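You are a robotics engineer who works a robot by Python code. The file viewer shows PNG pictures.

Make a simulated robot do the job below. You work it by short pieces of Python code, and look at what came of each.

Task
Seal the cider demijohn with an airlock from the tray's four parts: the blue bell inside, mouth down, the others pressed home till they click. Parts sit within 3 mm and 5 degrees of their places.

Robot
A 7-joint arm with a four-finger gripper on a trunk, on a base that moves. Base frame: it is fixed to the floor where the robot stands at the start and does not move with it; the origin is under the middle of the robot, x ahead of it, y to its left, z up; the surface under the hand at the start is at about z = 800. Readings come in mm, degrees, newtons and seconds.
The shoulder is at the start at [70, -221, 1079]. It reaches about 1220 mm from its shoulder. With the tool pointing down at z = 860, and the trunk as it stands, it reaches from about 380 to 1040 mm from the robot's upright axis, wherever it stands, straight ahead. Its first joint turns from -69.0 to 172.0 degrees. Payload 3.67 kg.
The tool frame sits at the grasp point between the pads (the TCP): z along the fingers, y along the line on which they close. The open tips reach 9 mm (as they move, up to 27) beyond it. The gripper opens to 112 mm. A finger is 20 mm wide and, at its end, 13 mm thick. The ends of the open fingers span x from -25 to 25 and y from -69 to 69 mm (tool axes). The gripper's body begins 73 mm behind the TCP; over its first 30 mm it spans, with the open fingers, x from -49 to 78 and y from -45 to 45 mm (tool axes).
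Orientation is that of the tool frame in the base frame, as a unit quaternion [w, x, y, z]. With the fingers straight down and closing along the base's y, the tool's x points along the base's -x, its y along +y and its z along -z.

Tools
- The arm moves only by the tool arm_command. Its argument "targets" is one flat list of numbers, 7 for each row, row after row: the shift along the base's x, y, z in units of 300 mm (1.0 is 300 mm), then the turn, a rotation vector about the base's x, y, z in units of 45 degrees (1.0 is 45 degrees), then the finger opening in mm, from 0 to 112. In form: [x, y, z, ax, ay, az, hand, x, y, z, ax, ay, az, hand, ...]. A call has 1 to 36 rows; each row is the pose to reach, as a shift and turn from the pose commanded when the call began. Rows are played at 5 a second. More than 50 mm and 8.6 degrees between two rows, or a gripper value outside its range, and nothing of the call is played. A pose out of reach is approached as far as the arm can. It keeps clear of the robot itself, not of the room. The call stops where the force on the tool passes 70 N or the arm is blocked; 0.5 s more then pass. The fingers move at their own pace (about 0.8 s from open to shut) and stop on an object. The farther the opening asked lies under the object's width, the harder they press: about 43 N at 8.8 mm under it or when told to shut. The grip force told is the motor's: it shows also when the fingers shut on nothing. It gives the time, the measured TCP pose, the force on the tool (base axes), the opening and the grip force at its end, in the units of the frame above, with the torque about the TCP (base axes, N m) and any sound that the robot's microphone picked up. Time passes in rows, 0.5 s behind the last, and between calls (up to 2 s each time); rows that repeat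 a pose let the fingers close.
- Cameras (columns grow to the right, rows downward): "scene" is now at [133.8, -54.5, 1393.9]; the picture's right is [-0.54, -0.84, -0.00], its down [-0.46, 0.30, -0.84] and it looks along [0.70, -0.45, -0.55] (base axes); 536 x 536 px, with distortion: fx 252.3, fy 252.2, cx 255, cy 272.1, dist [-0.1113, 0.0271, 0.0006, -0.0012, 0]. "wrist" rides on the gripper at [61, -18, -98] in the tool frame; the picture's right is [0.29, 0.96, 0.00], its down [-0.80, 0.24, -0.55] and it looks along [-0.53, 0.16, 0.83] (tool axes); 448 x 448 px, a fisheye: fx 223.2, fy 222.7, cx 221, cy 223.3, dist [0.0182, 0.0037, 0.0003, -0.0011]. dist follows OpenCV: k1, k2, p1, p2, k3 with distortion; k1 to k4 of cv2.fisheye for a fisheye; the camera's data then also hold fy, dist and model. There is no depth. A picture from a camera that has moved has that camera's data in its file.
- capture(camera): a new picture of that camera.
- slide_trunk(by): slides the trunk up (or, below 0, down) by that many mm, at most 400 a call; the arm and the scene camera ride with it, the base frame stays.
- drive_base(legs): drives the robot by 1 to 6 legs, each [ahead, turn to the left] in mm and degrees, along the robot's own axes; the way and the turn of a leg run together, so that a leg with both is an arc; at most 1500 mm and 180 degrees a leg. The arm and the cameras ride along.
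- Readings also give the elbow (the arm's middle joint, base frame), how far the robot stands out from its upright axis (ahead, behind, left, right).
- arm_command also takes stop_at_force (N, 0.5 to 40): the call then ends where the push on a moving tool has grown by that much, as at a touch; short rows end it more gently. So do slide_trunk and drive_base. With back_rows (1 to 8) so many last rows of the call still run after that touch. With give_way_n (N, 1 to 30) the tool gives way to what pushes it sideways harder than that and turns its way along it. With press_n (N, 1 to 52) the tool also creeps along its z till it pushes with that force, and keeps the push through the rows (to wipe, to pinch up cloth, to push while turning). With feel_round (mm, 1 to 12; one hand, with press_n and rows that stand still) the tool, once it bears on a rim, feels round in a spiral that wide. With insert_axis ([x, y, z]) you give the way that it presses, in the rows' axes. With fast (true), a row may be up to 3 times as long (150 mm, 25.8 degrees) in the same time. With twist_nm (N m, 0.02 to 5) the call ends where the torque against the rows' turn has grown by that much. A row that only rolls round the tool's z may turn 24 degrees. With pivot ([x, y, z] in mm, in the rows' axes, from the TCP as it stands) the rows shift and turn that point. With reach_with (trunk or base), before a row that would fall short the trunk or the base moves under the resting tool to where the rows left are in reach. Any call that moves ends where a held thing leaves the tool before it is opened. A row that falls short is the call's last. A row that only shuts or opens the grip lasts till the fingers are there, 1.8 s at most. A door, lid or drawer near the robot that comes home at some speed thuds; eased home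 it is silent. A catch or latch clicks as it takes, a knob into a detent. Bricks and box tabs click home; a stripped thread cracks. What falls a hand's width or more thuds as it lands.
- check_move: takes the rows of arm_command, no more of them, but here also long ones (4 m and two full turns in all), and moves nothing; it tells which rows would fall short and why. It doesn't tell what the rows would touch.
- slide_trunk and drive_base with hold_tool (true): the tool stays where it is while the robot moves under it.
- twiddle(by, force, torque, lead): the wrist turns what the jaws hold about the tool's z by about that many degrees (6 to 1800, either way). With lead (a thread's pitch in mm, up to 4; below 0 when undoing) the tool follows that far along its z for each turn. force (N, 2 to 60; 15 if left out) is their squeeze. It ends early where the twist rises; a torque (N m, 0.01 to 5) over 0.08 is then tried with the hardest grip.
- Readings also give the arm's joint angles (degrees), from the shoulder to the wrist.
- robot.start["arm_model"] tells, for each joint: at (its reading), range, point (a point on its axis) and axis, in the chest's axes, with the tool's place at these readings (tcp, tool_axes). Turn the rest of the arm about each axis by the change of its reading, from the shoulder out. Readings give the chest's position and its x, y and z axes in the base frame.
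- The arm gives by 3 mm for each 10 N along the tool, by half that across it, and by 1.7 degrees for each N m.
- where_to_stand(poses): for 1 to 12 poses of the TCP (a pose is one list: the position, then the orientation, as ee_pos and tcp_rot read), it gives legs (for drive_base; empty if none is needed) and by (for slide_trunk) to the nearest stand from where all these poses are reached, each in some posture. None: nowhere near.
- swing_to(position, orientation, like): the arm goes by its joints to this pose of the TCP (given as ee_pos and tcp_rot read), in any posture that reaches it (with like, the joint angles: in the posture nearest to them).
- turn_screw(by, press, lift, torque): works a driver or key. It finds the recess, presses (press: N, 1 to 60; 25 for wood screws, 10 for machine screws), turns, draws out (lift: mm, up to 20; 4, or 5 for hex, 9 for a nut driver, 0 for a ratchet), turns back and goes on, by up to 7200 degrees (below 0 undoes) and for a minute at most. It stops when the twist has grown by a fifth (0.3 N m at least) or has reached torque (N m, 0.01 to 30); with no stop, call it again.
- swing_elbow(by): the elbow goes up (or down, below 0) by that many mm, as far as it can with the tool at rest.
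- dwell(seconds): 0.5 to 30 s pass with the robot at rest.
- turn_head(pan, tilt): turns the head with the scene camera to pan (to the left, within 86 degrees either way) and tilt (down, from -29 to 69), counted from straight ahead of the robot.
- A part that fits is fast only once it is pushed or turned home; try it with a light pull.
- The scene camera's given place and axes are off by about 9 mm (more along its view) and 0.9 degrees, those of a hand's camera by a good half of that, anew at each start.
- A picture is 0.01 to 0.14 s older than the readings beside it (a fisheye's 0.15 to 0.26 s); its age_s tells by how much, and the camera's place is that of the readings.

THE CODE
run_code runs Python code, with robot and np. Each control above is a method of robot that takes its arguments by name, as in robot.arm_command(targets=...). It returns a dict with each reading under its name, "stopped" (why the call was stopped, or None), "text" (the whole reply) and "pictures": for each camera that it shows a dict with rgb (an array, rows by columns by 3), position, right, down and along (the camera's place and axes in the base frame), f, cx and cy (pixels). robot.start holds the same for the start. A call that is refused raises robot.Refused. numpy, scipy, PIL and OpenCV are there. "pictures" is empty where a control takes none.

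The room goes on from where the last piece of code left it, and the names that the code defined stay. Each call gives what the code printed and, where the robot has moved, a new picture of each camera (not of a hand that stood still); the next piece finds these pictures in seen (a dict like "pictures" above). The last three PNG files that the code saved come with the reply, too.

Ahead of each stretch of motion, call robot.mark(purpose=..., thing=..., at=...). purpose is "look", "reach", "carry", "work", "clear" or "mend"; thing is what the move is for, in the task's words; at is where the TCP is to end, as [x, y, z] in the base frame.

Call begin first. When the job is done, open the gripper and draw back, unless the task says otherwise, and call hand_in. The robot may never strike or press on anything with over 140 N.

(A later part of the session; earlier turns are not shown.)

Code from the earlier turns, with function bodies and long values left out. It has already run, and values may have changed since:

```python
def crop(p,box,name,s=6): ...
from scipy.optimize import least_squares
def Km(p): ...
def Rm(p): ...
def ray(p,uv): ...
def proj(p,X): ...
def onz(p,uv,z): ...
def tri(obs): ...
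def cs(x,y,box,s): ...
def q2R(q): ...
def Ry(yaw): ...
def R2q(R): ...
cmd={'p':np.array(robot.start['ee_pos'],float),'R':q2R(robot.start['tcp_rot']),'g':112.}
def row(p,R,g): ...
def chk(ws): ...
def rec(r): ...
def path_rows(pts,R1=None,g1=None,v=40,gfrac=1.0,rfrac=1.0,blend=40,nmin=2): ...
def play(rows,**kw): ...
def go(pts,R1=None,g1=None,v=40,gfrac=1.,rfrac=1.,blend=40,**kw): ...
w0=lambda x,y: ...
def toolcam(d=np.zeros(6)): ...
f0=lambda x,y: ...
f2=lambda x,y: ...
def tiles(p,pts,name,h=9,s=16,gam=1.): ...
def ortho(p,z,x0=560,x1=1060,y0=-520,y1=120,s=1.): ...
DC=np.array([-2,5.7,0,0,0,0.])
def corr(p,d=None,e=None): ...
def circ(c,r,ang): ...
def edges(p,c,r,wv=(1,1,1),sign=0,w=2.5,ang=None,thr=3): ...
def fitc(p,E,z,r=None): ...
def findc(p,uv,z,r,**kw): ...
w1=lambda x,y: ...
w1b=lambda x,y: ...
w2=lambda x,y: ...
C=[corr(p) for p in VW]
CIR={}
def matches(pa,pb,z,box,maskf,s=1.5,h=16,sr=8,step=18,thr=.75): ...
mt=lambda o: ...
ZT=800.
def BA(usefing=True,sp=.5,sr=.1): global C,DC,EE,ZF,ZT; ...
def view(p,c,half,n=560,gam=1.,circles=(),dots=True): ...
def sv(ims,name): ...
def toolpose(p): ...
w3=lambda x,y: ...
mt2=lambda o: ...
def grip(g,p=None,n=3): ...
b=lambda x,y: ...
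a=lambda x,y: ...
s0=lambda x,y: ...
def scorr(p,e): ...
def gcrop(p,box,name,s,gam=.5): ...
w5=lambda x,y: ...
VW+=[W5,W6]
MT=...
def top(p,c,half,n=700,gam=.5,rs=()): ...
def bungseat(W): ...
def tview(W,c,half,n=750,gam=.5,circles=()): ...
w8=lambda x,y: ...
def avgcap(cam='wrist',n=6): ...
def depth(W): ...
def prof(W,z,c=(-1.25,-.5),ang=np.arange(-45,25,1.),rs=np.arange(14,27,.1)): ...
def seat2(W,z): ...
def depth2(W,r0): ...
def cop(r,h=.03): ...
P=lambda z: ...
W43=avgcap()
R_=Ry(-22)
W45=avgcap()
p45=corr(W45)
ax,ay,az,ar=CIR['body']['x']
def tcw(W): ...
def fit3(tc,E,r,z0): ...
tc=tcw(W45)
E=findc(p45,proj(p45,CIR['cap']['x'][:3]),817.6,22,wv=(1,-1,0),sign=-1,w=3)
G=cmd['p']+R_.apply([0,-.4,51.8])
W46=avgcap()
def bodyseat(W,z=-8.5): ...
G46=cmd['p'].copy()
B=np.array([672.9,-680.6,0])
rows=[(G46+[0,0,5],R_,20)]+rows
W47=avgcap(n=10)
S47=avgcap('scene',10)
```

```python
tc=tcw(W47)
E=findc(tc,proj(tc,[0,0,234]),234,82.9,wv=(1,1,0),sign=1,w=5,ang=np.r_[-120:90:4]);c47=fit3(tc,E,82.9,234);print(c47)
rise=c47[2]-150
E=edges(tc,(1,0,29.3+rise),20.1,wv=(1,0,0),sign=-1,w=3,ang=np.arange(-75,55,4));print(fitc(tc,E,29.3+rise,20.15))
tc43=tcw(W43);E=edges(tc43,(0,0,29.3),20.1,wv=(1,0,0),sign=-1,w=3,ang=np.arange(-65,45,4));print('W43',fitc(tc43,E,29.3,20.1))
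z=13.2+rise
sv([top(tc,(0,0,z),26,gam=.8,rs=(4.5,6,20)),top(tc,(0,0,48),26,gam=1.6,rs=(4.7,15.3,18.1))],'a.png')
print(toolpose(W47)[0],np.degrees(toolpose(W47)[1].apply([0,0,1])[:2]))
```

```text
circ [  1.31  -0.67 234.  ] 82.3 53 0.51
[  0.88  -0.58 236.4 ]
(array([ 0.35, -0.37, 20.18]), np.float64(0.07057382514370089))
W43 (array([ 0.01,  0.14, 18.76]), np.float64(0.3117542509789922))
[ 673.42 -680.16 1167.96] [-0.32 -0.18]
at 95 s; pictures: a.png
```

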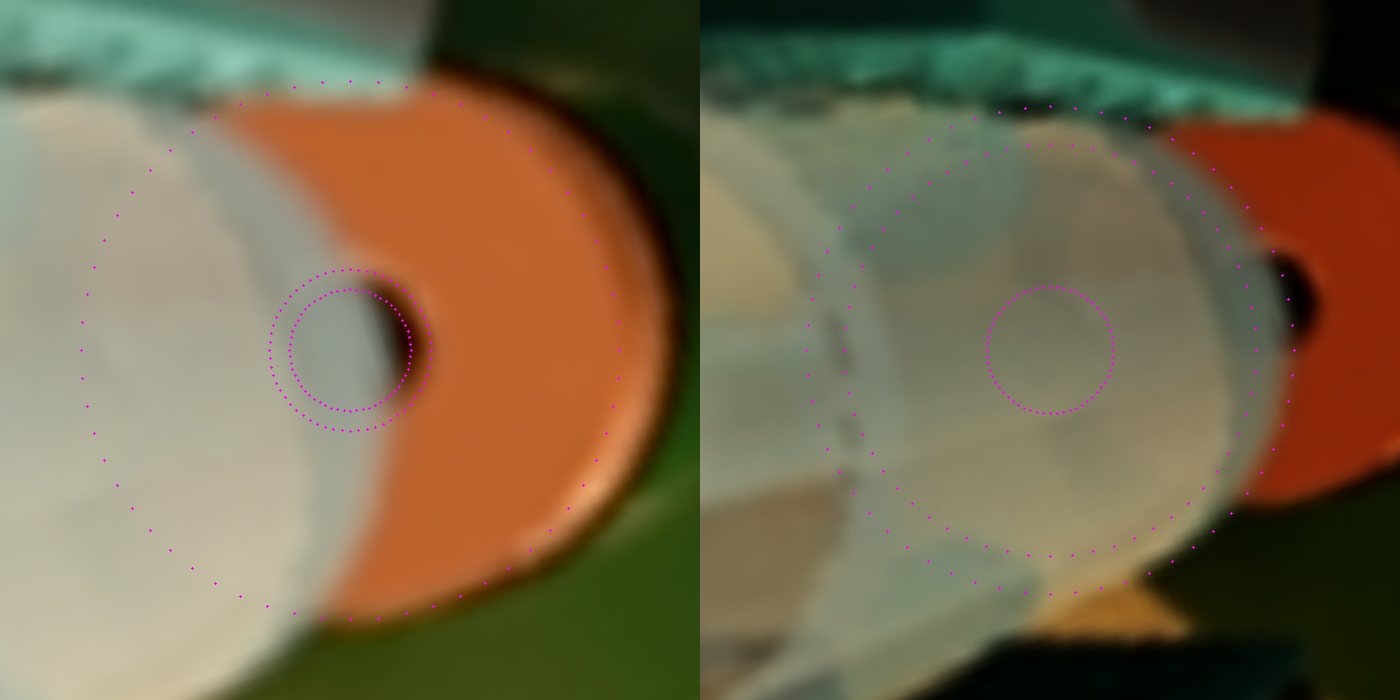

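```python
B=cmd['p']+R_.apply([.9,-.5,0]);B[2]=0;print(B)
P=lambda z:B+[0,0,z]
robot.mark(purpose='carry',thing='clear airlock body',at=[float(B[0]),float(B[1]),1122])
rows=[(P(z),R_,20) for z in (1164,1159,1154,1150,1147,1144,1141,1137,1132,1127,1123,1120,1117)]
r=play(rows,stop_at_force=8);cop(r,.08)
W48=avgcap();S48=avgcap('scene');bodyseat(W48)
def rise_of(W,g):
    tc=tcw(W);E=findc(tc,proj(tc,[.5,-.5,150+g]),150+g,82.9,wv=(1,1,0),sign=1,w=5,ang=np.r_[-120:90:4]);c=fit3(tc,E,82.9,150+g);print('rise',c-[0,0,150]);return c[2]-150
rise_of(W48,r['ee_pos'][2]-1082.5)
gcrop(S48,(295,170,355,245),'b.png',12,.8)
```

```text
[ 671.88 -680.73    0.  ]
cmd reset to measured
48 t: 98.8
ee_pos: [670.7, -679.1, 1121.4]
tcp_rot: [-0.002, 0.191, 0.982, -0.002]
wrist_force: [-0.4, 1.1, 1.4]
torque: [0.03, 0.06, -0.01]
opening: 33.6
grip_force: 42.8
joint angles: [157.5, 23.7, -26.6, 82.7, -10.5, -66.6, -7.7]
elbow: [280.8, -443.5, 1500.9]
joints allow a turn about the tool's z of: [230.0, -190.0]
trunk travel left (down, up): [-528.0, 312.0]
robot x, y, heading: [-2.0, -0.8, -0.1]
stands out: [735.0, 280.0, 300.0, 740.0]
chest position: [-0.3, -0.5, 1078.6]
chest axes: [[1.0, 0.0001, -0.0001], [-0.0001, 1.0, 0.0004], [0.0001, -0.0004, 1.0]]
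head pan, tilt: [-32.9, 33.2]
heard: snap
stopped in row 13: the force on the tool changed by as much as was asked; the commanded pose now lies on the row's line, as far along as the tool got
cop -15.6 -32.2 tilt [-0.27 -0.18]
  circ [-1.23 -0.23 -8.5 ] 18.09 47 0.14
top [-1.26 -0.22 -8.46]
  circ [-1.26 -0.23 -1.8 ] 2.78 18 0.07
floor (array([-0.33,  0.07, 17.47]), np.float64(0.16793054926077244))
  circ [ -0.35   0.94 188.9 ] 82.74 53 0.44
rise [-0.47  0.97 39.43]
at 99 s; pictures: scene, wrist, b.png
```

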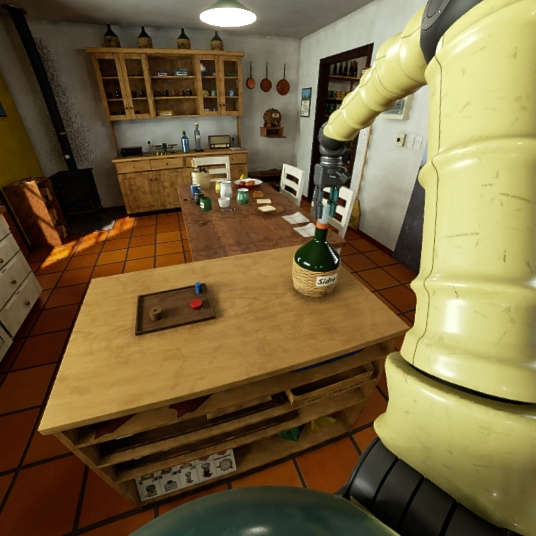

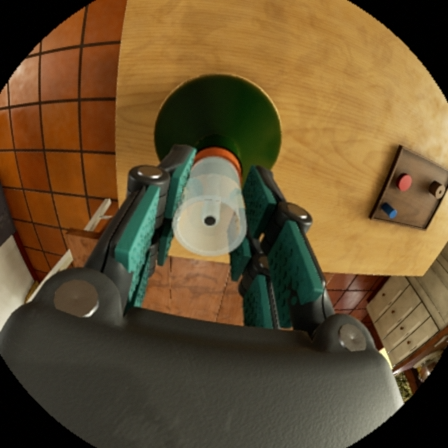

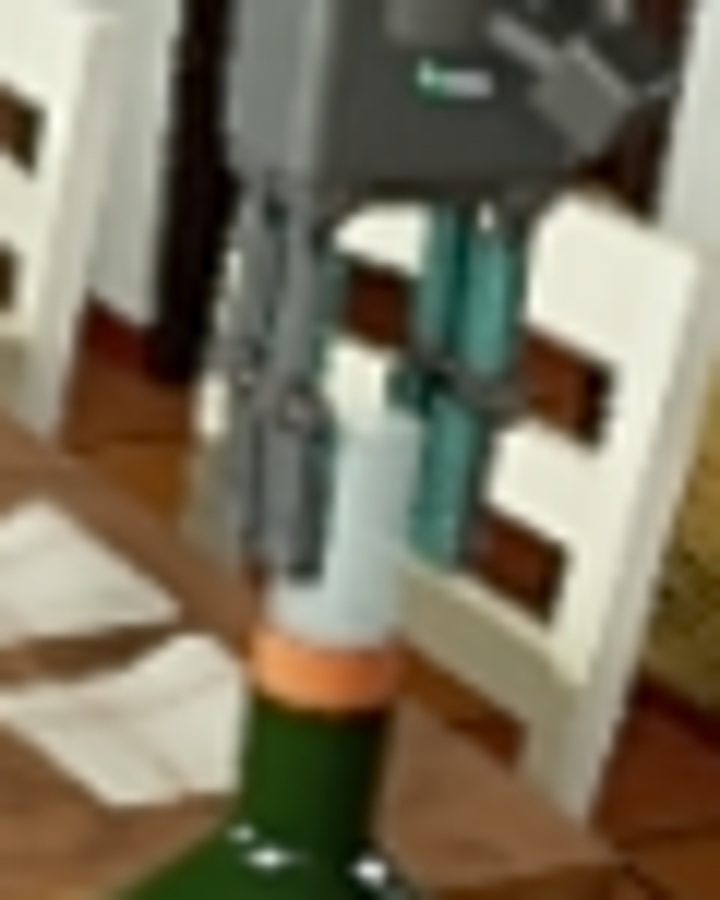

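```python
cmd['p']=P(1121.5)
robot.mark(purpose='work',thing='clear airlock body',at=[float(B[0]),float(B[1]),1122])
r=play([(P(z),R_,20) for z in (1123,1124.3,1124.3,1124.3,1124.3)])
W49=avgcap();rise_of(W49,39.4);bodyseat(W49)
# bell and cap from the picture taken at the body's grasp
tc=tcw(W46);Rt=toolpose(W46)[1]
for n,wv in(('bell',(-1,0,1)),('cap',(1,-1,0))):
    c=R_.inv().apply(CIR[n]['x'][:3]-G46);print(n,c)
sv([view(tc,R_.inv().apply(CIR[n]['x'][:3]-G46)+[0,0,dz],36,n=700,gam=.7,circles=[(R_.inv().apply(CIR[n]['x'][:3]-G46),CIR[n]['x'][3]),(R_.inv().apply(np.r_[CIR[n]['x'][:2],804]-G46),CIR[n]['x'][3])]) for n,dz in(('bell',15),('cap',5))],'a.png')
```

```text
49 t: 99.8
ee_pos: [670.5, -679.4, 1121.5]
tcp_rot: [-0.001, 0.191, 0.982, -0.001]
wrist_force: [0.0, 0.0, -5.1]
mean force: [0.23, 0.2, -4.62]
torque: [-0.16, 0.07, 0.01]
opening: 33.6
grip_force: 42.4
joint angles: [157.7, 23.8, -26.6, 82.7, -10.4, -66.7, -7.7]
elbow: [279.6, -447.5, 1502.5]
joints allow a turn about the tool's z of: [230.0, -190.0]
trunk travel left (down, up): [-528.0, 312.0]
robot x, y, heading: [-2.0, -0.8, -0.1]
stands out: [735.0, 280.0, 300.0, 742.0]
chest position: [0.1, -2.6, 1080.0]
chest axes: [[1.0, -0.0001, -0.0006], [0.0001, 1.0, 0.0011], [0.0006, -0.0011, 1.0]]
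head pan, tilt: [-32.9, 33.2]
  circ [ -0.36   0.21 189.4 ] 82.88 53 0.44
rise [-0.38  0.21 39.45]
  circ [-1.25 -0.22 -8.5 ] 18.07 47 0.14
top [-1.33 -0.2  -8.37]
  circ [-1.24 -0.24 -1.8 ] 2.81 18 0.07
floor (array([-0.34,  0.06, 17.48]), np.float64(0.16735655744095507))
bell [-111.74 -144.53   41.36]
cap [ -33.71 -133.65   70.58]
at 100 s; pictures: scene, wrist, a.png
```

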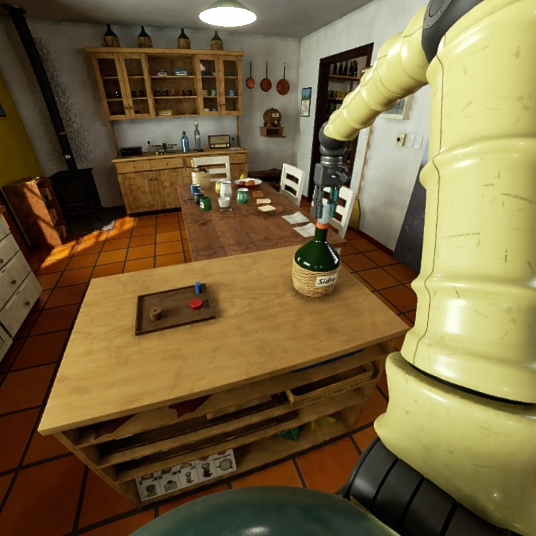

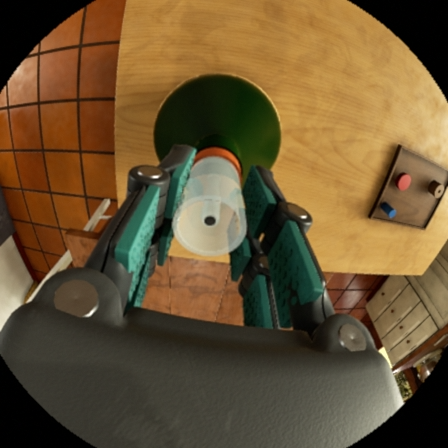

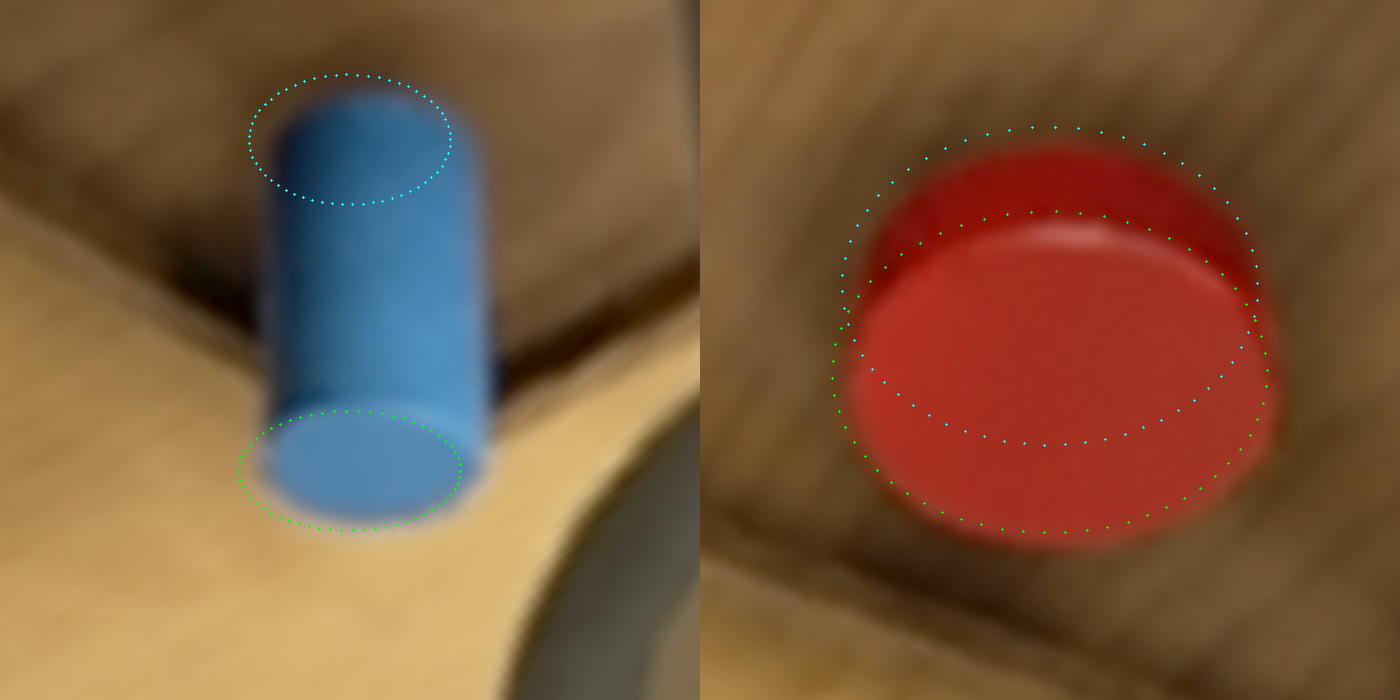

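```python
robot.mark(purpose='clear',thing='clear airlock body',at=[float(B[0]),float(B[1]),1175])
r=play([(P(1122),R_,54),(P(1122),R_,54)])
W50=avgcap();bodyseat(W50);rise_of(W50,39.4)
robot.mark(purpose='reach',thing='blue bell',at=[869.5,-281,867])
rows=path_rows([P(1205),[862,-300,960],[869.5,-281,890]],R_,54,v=46,blend=[36,70])
n=len(rows);rows=[(p,R,54-12*np.clip((i/(n-1)-.35)/.5,0,1)) for i,(p,R,g) in enumerate(rows)]
r=play(rows)
W51=avgcap();tc=tcw(W51)
sv([tview(W51,(0,0,50),30,gam=.7),tview(W51,(0,0,50),30,gam=.7,circles=[((0,0,43),11),((0,0,85),11)])],'a.png')
```

```text
50 t: 100.6
ee_pos: [671.0, -679.5, 1121.2]
tcp_rot: [-0.001, 0.191, 0.982, 0.0]
wrist_force: [0.1, -0.1, 0.3]
torque: [0.05, 0.02, 0.01]
opening: 53.6
grip_force: 0.0
joint angles: [157.5, 23.8, -26.5, 82.6, -10.4, -66.8, -7.7]
elbow: [279.6, -447.5, 1500.7]
joints allow a turn about the tool's z of: [230.0, -190.0]
trunk travel left (down, up): [-528.0, 312.0]
robot x, y, heading: [-2.0, -0.8, -0.1]
stands out: [735.0, 280.0, 300.0, 742.0]
chest position: [-0.1, -2.5, 1080.1]
chest axes: [[1.0, 0.0, -0.0004], [0.0, 1.0, 0.0009], [0.0004, -0.0009, 1.0]]
head pan, tilt: [-32.9, 33.2]
  circ [-0.78 -0.98 -8.5 ] 17.89 47 0.17
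top [-1.47 -0.85 -7.49]
  circ [-0.79 -1.04 -1.8 ] 2.73 18 0.07
floor (array([-0.27, -0.75, 17.63]), np.float64(0.13431658908900526))
  circ [ -0.41  -0.41 189.4 ] 82.6 51 0.84
rise [-0.63 -0.36 40.4 ]
51 t: 104.8
ee_pos: [866.8, -280.7, 889.0]
tcp_rot: [-0.001, 0.192, 0.981, 0.001]
wrist_force: [0.3, -1.0, 0.1]
torque: [0.01, 0.03, -0.02]
opening: 43.7
grip_force: 0.1
joint angles: [131.6, 1.1, -5.5, 82.7, 4.6, -49.1, 14.7]
elbow: [482.1, -234.7, 1397.9]
joints allow a turn about the tool's z of: [140.0, -230.0]
trunk travel left (down, up): [-528.0, 312.0]
robot x, y, heading: [-2.0, -0.8, -0.1]
stands out: [926.0, 280.0, 300.0, 332.0]
chest position: [0.8, -0.7, 1080.1]
chest axes: [[1.0, 0.0001, -0.0002], [-0.0001, 1.0, 0.0003], [0.0002, -0.0003, 1.0]]
head pan, tilt: [-32.9, 33.2]
at 105 s; pictures: scene, wrist, a.png
```

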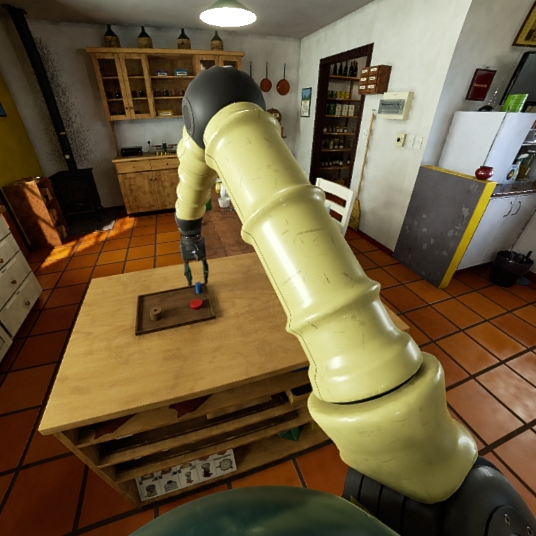

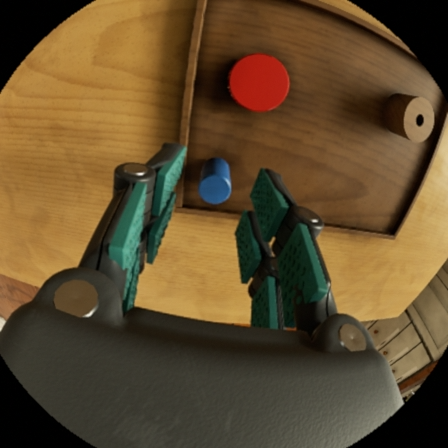

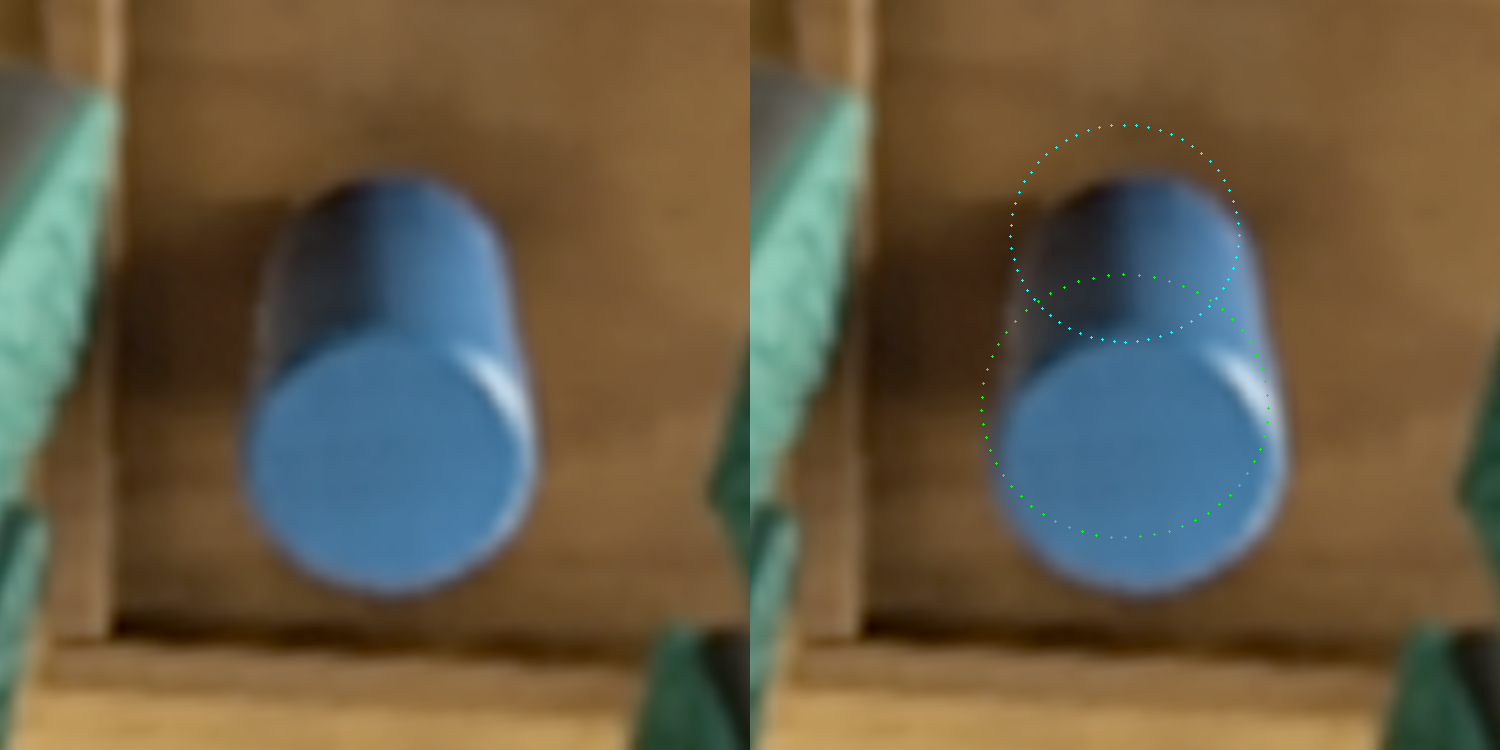

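```python
VW+=[W46,W51];i46,i51=len(VW)-2,len(VW)-1
pa,pb=corr(W46),corr(W51)
def auto(p,mask,z):
    ys,xs=np.nonzero(mask);return (xs.mean(),ys.mean())
CIR['bell']['obs']+=[(i51,findc(pb,(215,188.5),846.8,11,wv=(-1,0,1),sign=-1,w=2,ang=np.arange(-110,55,5)))]
CIR['bell']['obs']+=[(i46,findc(pa,(56,249),846.8,11,wv=(1,1,0),sign=1,w=2,ang=np.arange(-135,15,6)))]
CIR['cap']['obs']+=[(i51,findc(pb,(260,82),817.6,22,wv=(1,-1,0),sign=-1,w=2.5))]
CIR['cap']['obs']+=[(i46,findc(pa,(65.5,173),817.6,22,wv=(0,1,0),sign=1,w=2,ang=np.arange(-150,0,5)))]
MT+=[(i46,i51,matches(pa,pb,ZT,(500,1200,-600,180),mt2,sr=5,step=12)),(1,i46,matches(C[1],pa,ZT,(500,1200,-600,180),mt2,sr=5,step=14)),(1,i51,matches(C[1],pb,ZT,(500,1200,-600,180),mt2,sr=5,step=14)),(0,i51,matches(C[0],pb,ZT,(500,1200,-600,180),mt2,sr=5,step=14))]
print([len(m[2]) for m in MT]);DC_old=DC.copy();BA(sp=1.,sr=.12);DC_new=DC.copy();DC=DC_old
def intool(i,X):
    p=C[i];tc=toolcam(DC);return tc['position']+Rm(tc)@(Rm(p).T@(np.array(X)-p['position']))
print(intool(i51,CIR['bell']['x'][:3]),intool(i51,CIR['cap']['x'][:3]),intool(i51,[870,-280,ZT]))
sv([view(C[i],CIR[n]['x'][:3],28,n=420,gam=.7,circles=[(CIR[n]['x'][:3],CIR[n]['x'][3]),(np.r_[CIR[n]['x'][:2],ZT+5],CIR[n]['x'][3])]) for n in('bell','cap') for i in(i46,i51)],'a.png')
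```

```text
circ [ 871.33 -282.73  846.8 ] 11.37 33 0.08
  circ [ 869.69 -278.79  846.8 ] 11.04 25 0.23
  circ [ 802.29 -243.49  817.6 ] 21.84 45 0.13
  circ [ 802.03 -242.04  817.6 ] 20.99 28 0.49
[127, 42, 20, 3, 13, 121, 85, 63, 0, 4, 39, 28]
mount [-1.86  6.15  1.74 -0.16 -0.19  0.41] +- [0.39 0.22 0.91 0.08 0.07 0.07] table 799.2 1.1 fing [24.78  5.26  0.31] [ 8.94 21.98]
[[-0.32  0.07 -0.33  0.03  0.06 -0.08]
 [-0.34  0.59  0.13 -0.13  0.23 -0.04]
 [ 0.66 -0.78  0.07  0.17 -0.08  0.01]
 [-0.53 -0.5   2.06  0.02  0.    0.07]
 [ 0.48 -0.31 -0.68  0.01  0.01  0.09]
 [-0.4  -0.39 -0.09 -0.01  0.02  0.04]
 [ 0.48  0.01  0.23  0.    0.01  0.05]
 [ 0.    2.06 -0.67 -0.11 -0.01 -0.12]]
bung [ 899.8  -111.7   843.27   20.15] +- [0.69 0.66 1.23 0.16]
body [ 821.37 -104.68  895.22   18.14] +- [0.58 0.63 1.09 0.12]
tube [ 821.37 -104.75  888.52    2.76] +- [0.58 0.64 1.11 0.1 ]
cap [ 802.49 -241.74  817.14   21.83] +- [0.56 0.54 1.15 0.18]
bell [ 871.76 -281.14  845.13   11.36] +- [0.63 0.56 1.14 0.2 ]
{'prior': 0.72, 'fing': 0.51, 'bung': 0.46, 'body': 0.49, 'tube': 0.34, 'cap': 0.57, 'bell': 0.52, 'tab': 0.27}
[-4.47  2.06 44.43] [74.57 12.26 72.41] [-2.4   2.46 90.36]
at 105 s; pictures: a.png
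```

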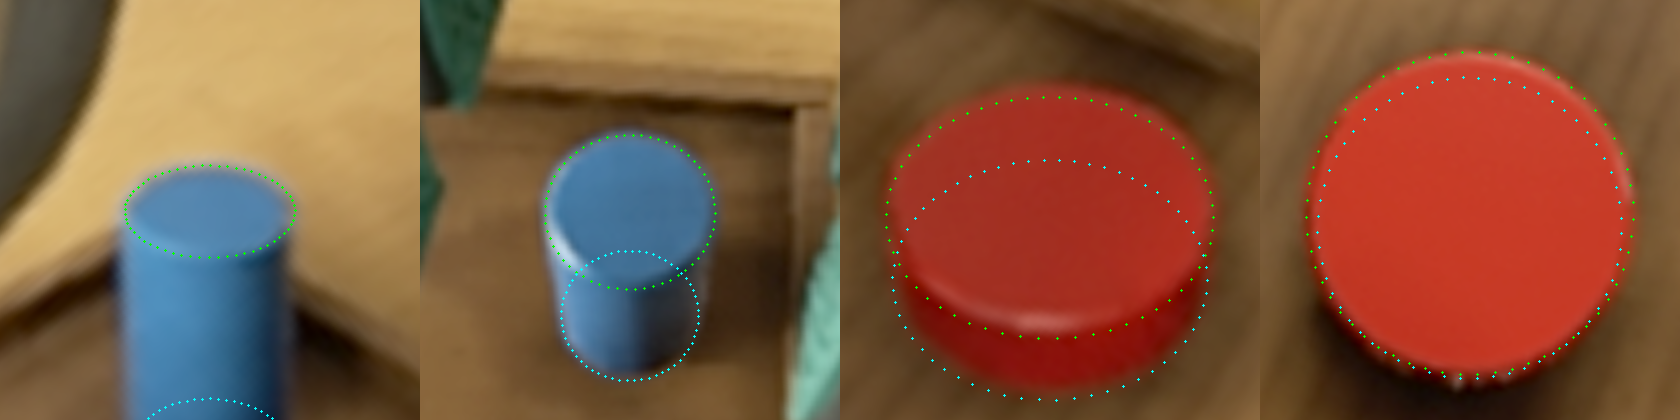

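```python
P51=cmd['p'].copy()
G=P51+R_.apply([-4.0,2.0,25.0]);print(G)
robot.mark(purpose='reach',thing='blue bell',at=[float(x) for x in G])
r=go([G+[0,0,12],G],g1=32,v=12,blend=8)
W52=avgcap();tc=tcw(W52)
def bellseat(W,z=19.4):
    tc=tcw(W)
    E=findc(tc,proj(tc,[-.5,0,z]),z,11.3,wv=(-1,0,1),sign=-1,w=3,ang=np.arange(110,250,5));print('top',fitc(tc,E,z,11.3))
    E=edges(tc,(-.5,0,z+40),11.3,wv=(-1,0,1),sign=-1,w=3,ang=np.arange(-70,60,6));print('bottom',fitc(tc,E,z+40,11.3))
bellseat(W52)
sv([tview(W52,(0,0,30),26,gam=.7),tview(W52,(0,0,30),26,gam=.7,circles=[((-.5,0,19.4),11.3),((-.5,0,59.4),11.3)])],'a.png')
```

```text
[ 873.96 -280.64  865.  ]
52 t: 106.1
ee_pos: [872.3, -280.3, 864.6]
tcp_rot: [-0.002, 0.192, 0.981, 0.001]
wrist_force: [-0.2, 0.0, -0.4]
torque: [-0.01, -0.02, 0.0]
opening: 31.6
grip_force: 0.0
joint angles: [129.4, 1.1, -5.3, 81.8, 4.7, -47.9, 14.7]
elbow: [495.3, -232.6, 1383.1]
joints allow a turn about the tool's z of: [150.0, -230.0]
trunk travel left (down, up): [-528.0, 312.0]
robot x, y, heading: [-2.0, -0.8, -0.1]
stands out: [932.0, 280.0, 300.0, 332.0]
chest position: [0.8, -0.8, 1080.1]
chest axes: [[1.0, 0.0, -0.0002], [0.0, 1.0, 0.0004], [0.0002, -0.0004, 1.0]]
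head pan, tilt: [-32.9, 33.2]
  circ [ 1.84 -0.82 19.4 ] 11.49 28 0.11
top (array([ 1.61, -0.8 , 11.47]), np.float64(0.11815174182591089))
bottom (array([ 0.76, -0.69, 11.56]), np.float64(0.19781641321479723))
at 106 s; pictures: scene, wrist, a.png
```

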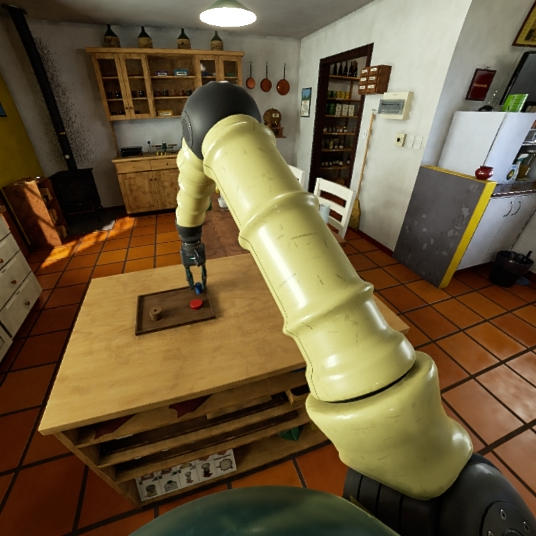

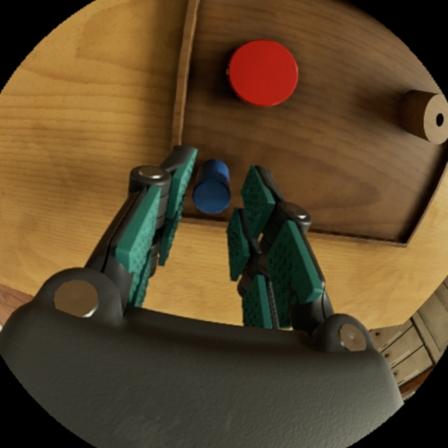

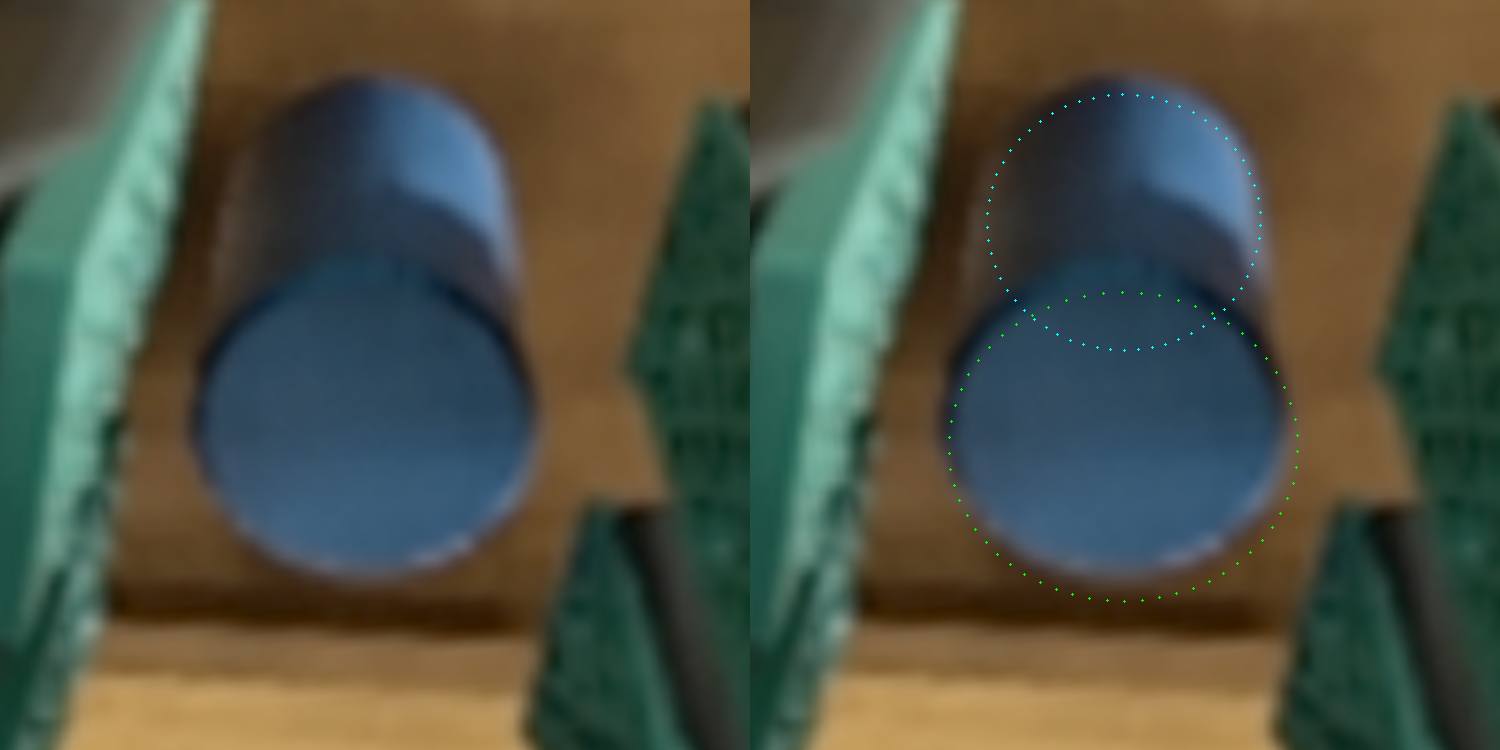

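```python
def capin(W,g):
    tc=tcw(W);E=findc(tc,proj(tc,g),g[2],21.8,wv=(1,-1,0),sign=-1,w=3);return fit3(tc,E,21.85,g[2])
c1=capin(W51,[74.5,12.3,72.4]);c2=capin(W52,[80,10,47.4]);print(c1,c2,c2-c1)
bp=np.array([-4.47,2.06,44.43])+c2-c1;print(bp)
dz=float(np.clip(bp[2]-19.4,-1,1.5))
G=cmd['p']+R_.apply([1.85-.5*dz,-.7,dz]);print(G)
robot.mark(purpose='reach',thing='blue bell',at=[float(x) for x in G])
r=play([(G,R_,32),(G,R_,28),(G,R_,23),(G,R_,18),(G,R_,13),(G,R_,13),(G,R_,13)])
W53=avgcap();bellseat(W53);print(capin(W53,[78,11,47]))
sv([tview(W53,(0,0,30),26,gam=.7),tview(W53,(0,0,30),26,gam=.7,circles=[((-.5,0,19.4),11.3),((-.5,0,59.4),11.3)])],'a.png')
```

```text
circ [74.55 12.19 72.4 ] 21.81 45 0.13
  circ [79.29  9.19 47.4 ] 21.48 45 0.1
[74.58 12.24 72.74] [79.63  9.56 49.89] [  5.05  -2.68 -22.85]
[ 0.58 -0.62 21.58]
[ 872.68 -280.88  863.5 ]
53 t: 107.6
ee_pos: [871.0, -279.6, 863.1]
tcp_rot: [-0.002, 0.192, 0.981, 0.001]
wrist_force: [-0.8, -0.2, 0.8]
mean force: [0.09, -0.15, 0.21]
torque: [-0.01, 0.01, -0.03]
opening: 21.4
grip_force: 31.0
joint angles: [129.4, 1.2, -5.3, 82.0, 4.7, -47.8, 14.7]
elbow: [495.3, -232.6, 1383.1]
joints allow a turn about the tool's z of: [150.0, -230.0]
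trunk travel left (down, up): [-528.0, 312.0]
robot x, y, heading: [-2.0, -0.8, -0.1]
stands out: [931.0, 280.0, 300.0, 332.0]
chest position: [0.8, -0.8, 1080.1]
chest axes: [[1.0, 0.0, -0.0002], [0.0, 1.0, 0.0003], [0.0002, -0.0003, 1.0]]
head pan, tilt: [-32.9, 33.2]
  circ [-1.25  0.14 19.4 ] 11.43 27 0.22
top (array([-1.4 ,  0.15, 11.19]), np.float64(0.21405555916967065))
bottom (array([-1.38,  0.19, 10.95]), np.float64(0.09346567249663781))
  circ [77.89  9.76 47.  ] 21.84 45 0.11
[77.9   9.77 47.04]
at 108 s; pictures: scene, wrist, a.png
```

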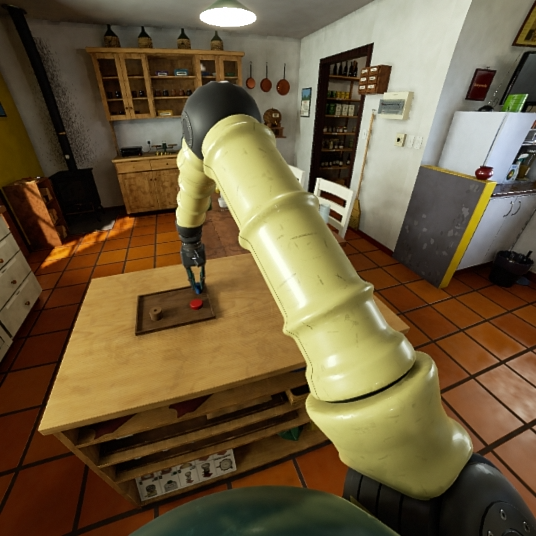

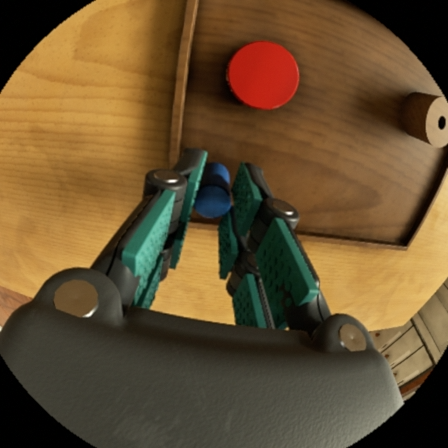

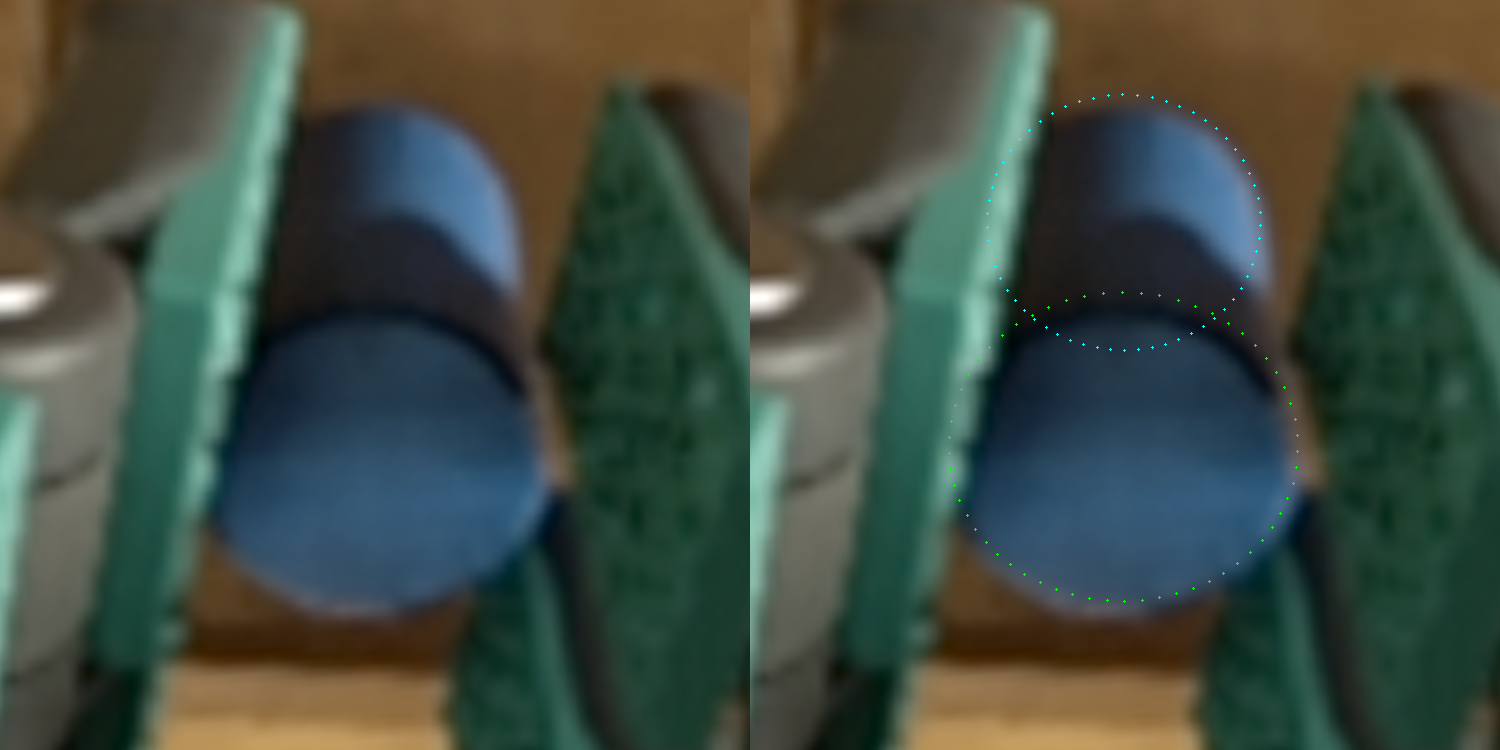

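```python
B2=B+R_.apply([-.1,-.8,0]);B2[2]=0;print(B2)
P2=lambda z:B2+[0,0,z]
G53=cmd['p'].copy()
chk([(G53+[0,0,80],-22),([725,-570,1230],-22),(P2(1230),-22),(P2(1204),-22)])
robot.mark(purpose='carry',thing='blue bell',at=[float(B2[0]),float(B2[1]),1158])
rows=path_rows([G53+[0,0,90],[725,-570,1230],P2(1230),P2(1204)],v=42,blend=[60,100,22])
r=play(rows+[rows[-1]])
W54=avgcap(n=10);S54=avgcap('scene');rs=rise_of(W54,122);zt=-8.4+rs-39.45;print(zt)
sv([tview(W54,(0,0,55),36,gam=.7),tview(W54,(0,0,55),36,gam=.7,circles=[((-1,0,18.8),11.3),((-1,0,58.8),11.3),((-1,0,zt),18.1),((-1,0,zt+6.7),2.8)])],'a.png')
gcrop(S54,(295,160,355,240),'b.png',11,.8)
```

```text
[ 671.67 -681.51    0.  ]
every row is in reach
54 t: 111.9
ee_pos: [669.1, -681.8, 1203.1]
tcp_rot: [-0.002, 0.193, 0.981, 0.001]
wrist_force: [-0.2, 0.6, -0.1]
torque: [-0.01, -0.03, 0.02]
opening: 21.4
grip_force: 30.9
joint angles: [159.8, 22.6, -26.3, 76.6, -10.1, -75.4, -8.1]
elbow: [264.4, -435.0, 1512.2]
joints allow a turn about the tool's z of: [220.0, -190.0]
trunk travel left (down, up): [-528.0, 312.0]
robot x, y, heading: [-2.0, -0.8, -0.1]
stands out: [731.0, 280.0, 300.0, 742.0]
chest position: [0.8, -1.2, 1080.1]
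chest axes: [[1.0, -0.0002, -0.0002], [0.0002, 1.0, 0.0007], [0.0002, -0.0007, 1.0]]
head pan, tilt: [-32.9, 33.2]
  circ [ -1.37  -0.   272.  ] 82.83 53 0.48
rise [ -1.43   0.01 122.27]
74.42074965701433
at 112 s; pictures: scene, wrist, a.png, b.png
```

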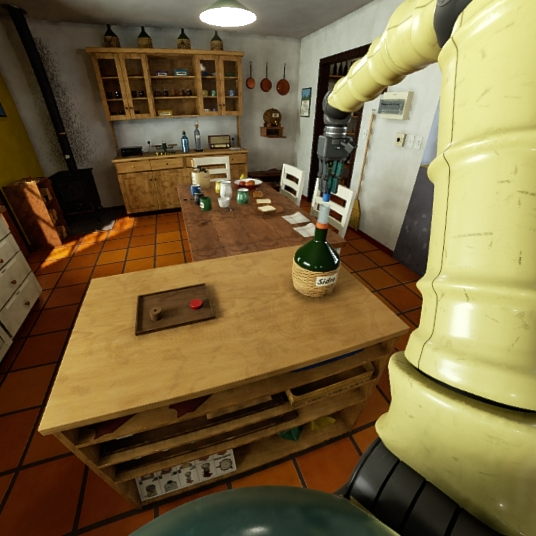

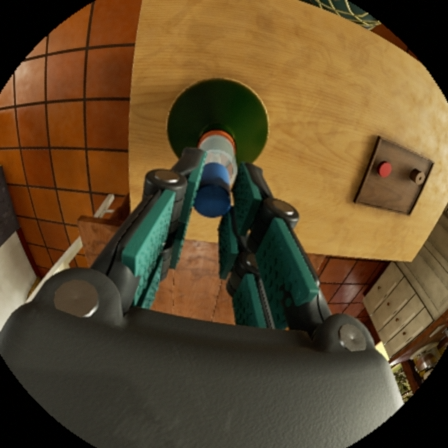

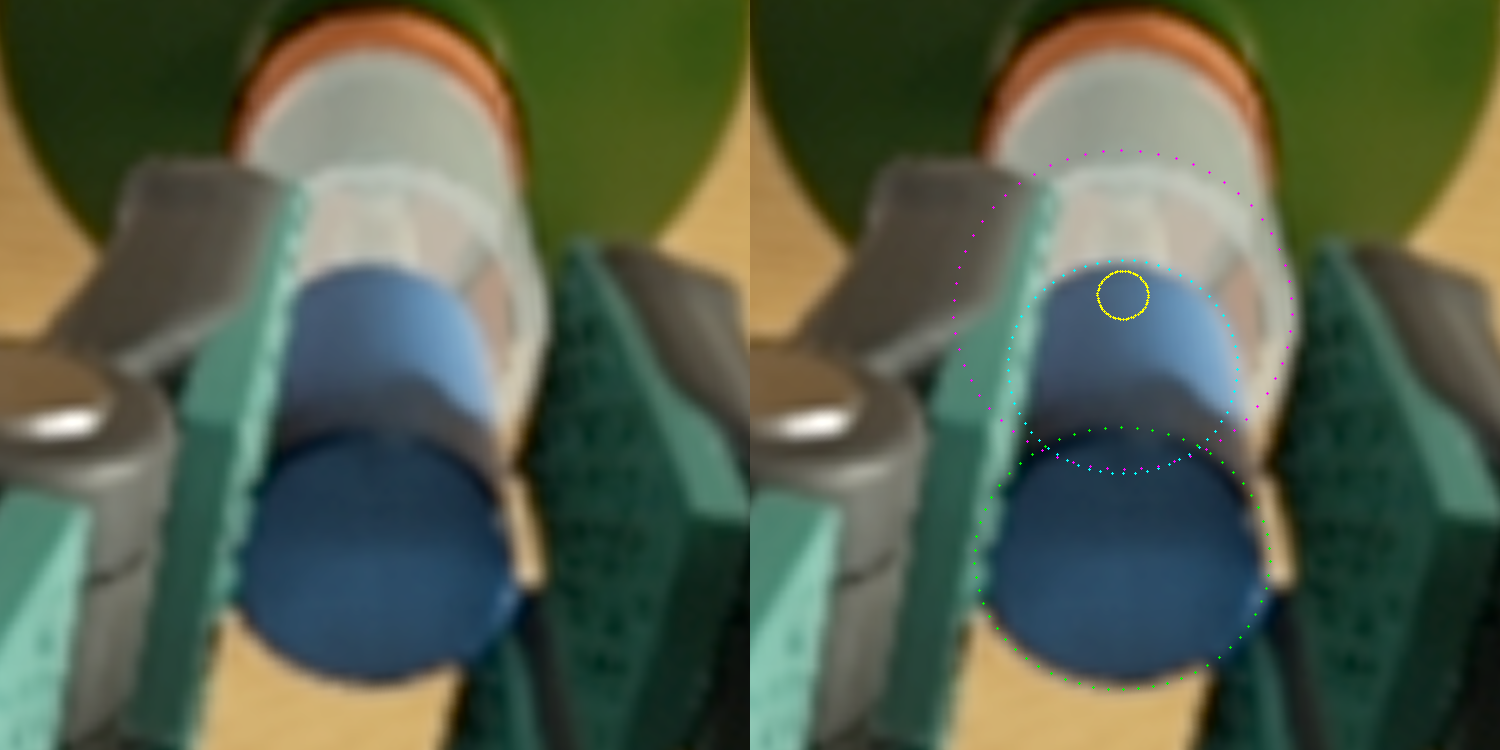

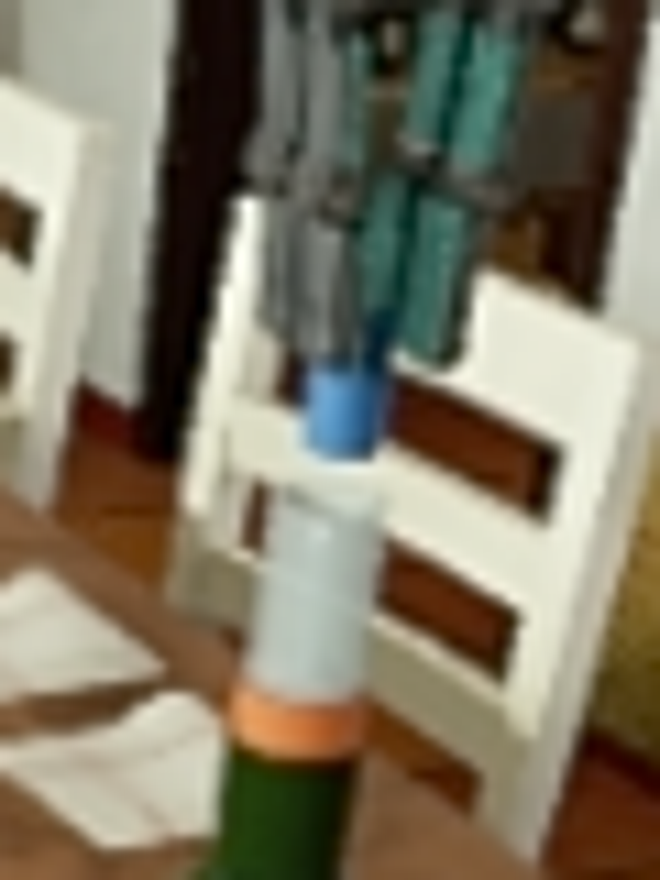

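```python
def cupin(W,zt,g=(-2,1),ang=np.r_[-50:10:5,45:100:5]):
    tc=tcw(W)
    E=edges(tc,(g[0],g[1],zt+76.5),20.1,wv=(1,0,0),sign=-1,w=3,ang=np.arange(-70,55,4));print('bung foot',fitc(tc,E,zt+76.5,20.15))
    E=edges(tc,(g[0],g[1],zt),18.1,wv=(1,1,1),sign=-1,w=2,ang=ang,thr=2);print('rim',len(E),fitc(tc,E,zt,18.1))
cupin(W54,zt,(-2.5,1.2))
B2=B2+R_.apply([-1.1,.8,0]);B2[2]=0
robot.mark(purpose='carry',thing='blue bell',at=[float(B2[0]),float(B2[1]),1159.5])
rows=[(P2(z),R_,13) for z in (1201,1196,1191,1186,1181,1176,1171,1166,1162,1159.5)]
r=play(rows,stop_at_force=4)
W55=avgcap(n=10);rs=rise_of(W55,78);zt=-8.4+rs-39.45;print(zt);cupin(W55,zt,(-1,0),np.arange(-45,25,4))
sv([tview(W55,(0,0,30),32,gam=.7),tview(W55,(0,0,30),32,gam=.7,circles=[((-1,0,18.8),11.3),((-1,0,zt),18.1)])],'a.png')
```

```text
bung foot (array([-1.95,  0.77, 20.84]), np.float64(0.2013682296631129))
rim 23 (array([-2.28,  0.87, 17.28]), np.float64(0.3887959958322886))
55 t: 114.8
ee_pos: [671.9, -682.0, 1158.7]
tcp_rot: [-0.002, 0.192, 0.981, 0.001]
wrist_force: [0.7, 0.5, 0.8]
torque: [0.0, -0.03, 0.03]
opening: 21.4
grip_force: 30.4
joint angles: [158.7, 23.8, -25.9, 79.7, -10.9, -70.9, -7.4]
elbow: [269.8, -446.4, 1508.1]
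joints allow a turn about the tool's z of: [220.0, -190.0]
trunk travel left (down, up): [-528.0, 312.0]
robot x, y, heading: [-2.0, -0.8, -0.1]
stands out: [734.0, 280.0, 300.0, 744.0]
chest position: [0.8, -1.2, 1080.5]
chest axes: [[1.0, 0.0, -0.0002], [0.0, 1.0, 0.0007], [0.0002, -0.0007, 1.0]]
head pan, tilt: [-32.9, 33.2]
  circ [  0.53   0.52 228.  ] 83.05 53 0.56
rise [ 0.63  0.5  77.38]
29.53449671738433
bung foot (array([ 0.24,  1.05, 20.47]), np.float64(0.09042142915202149))
rim 12 (array([ 0.11,  0.83, 12.39]), np.float64(0.5823665311791333))
at 115 s; pictures: scene, wrist, a.png
```

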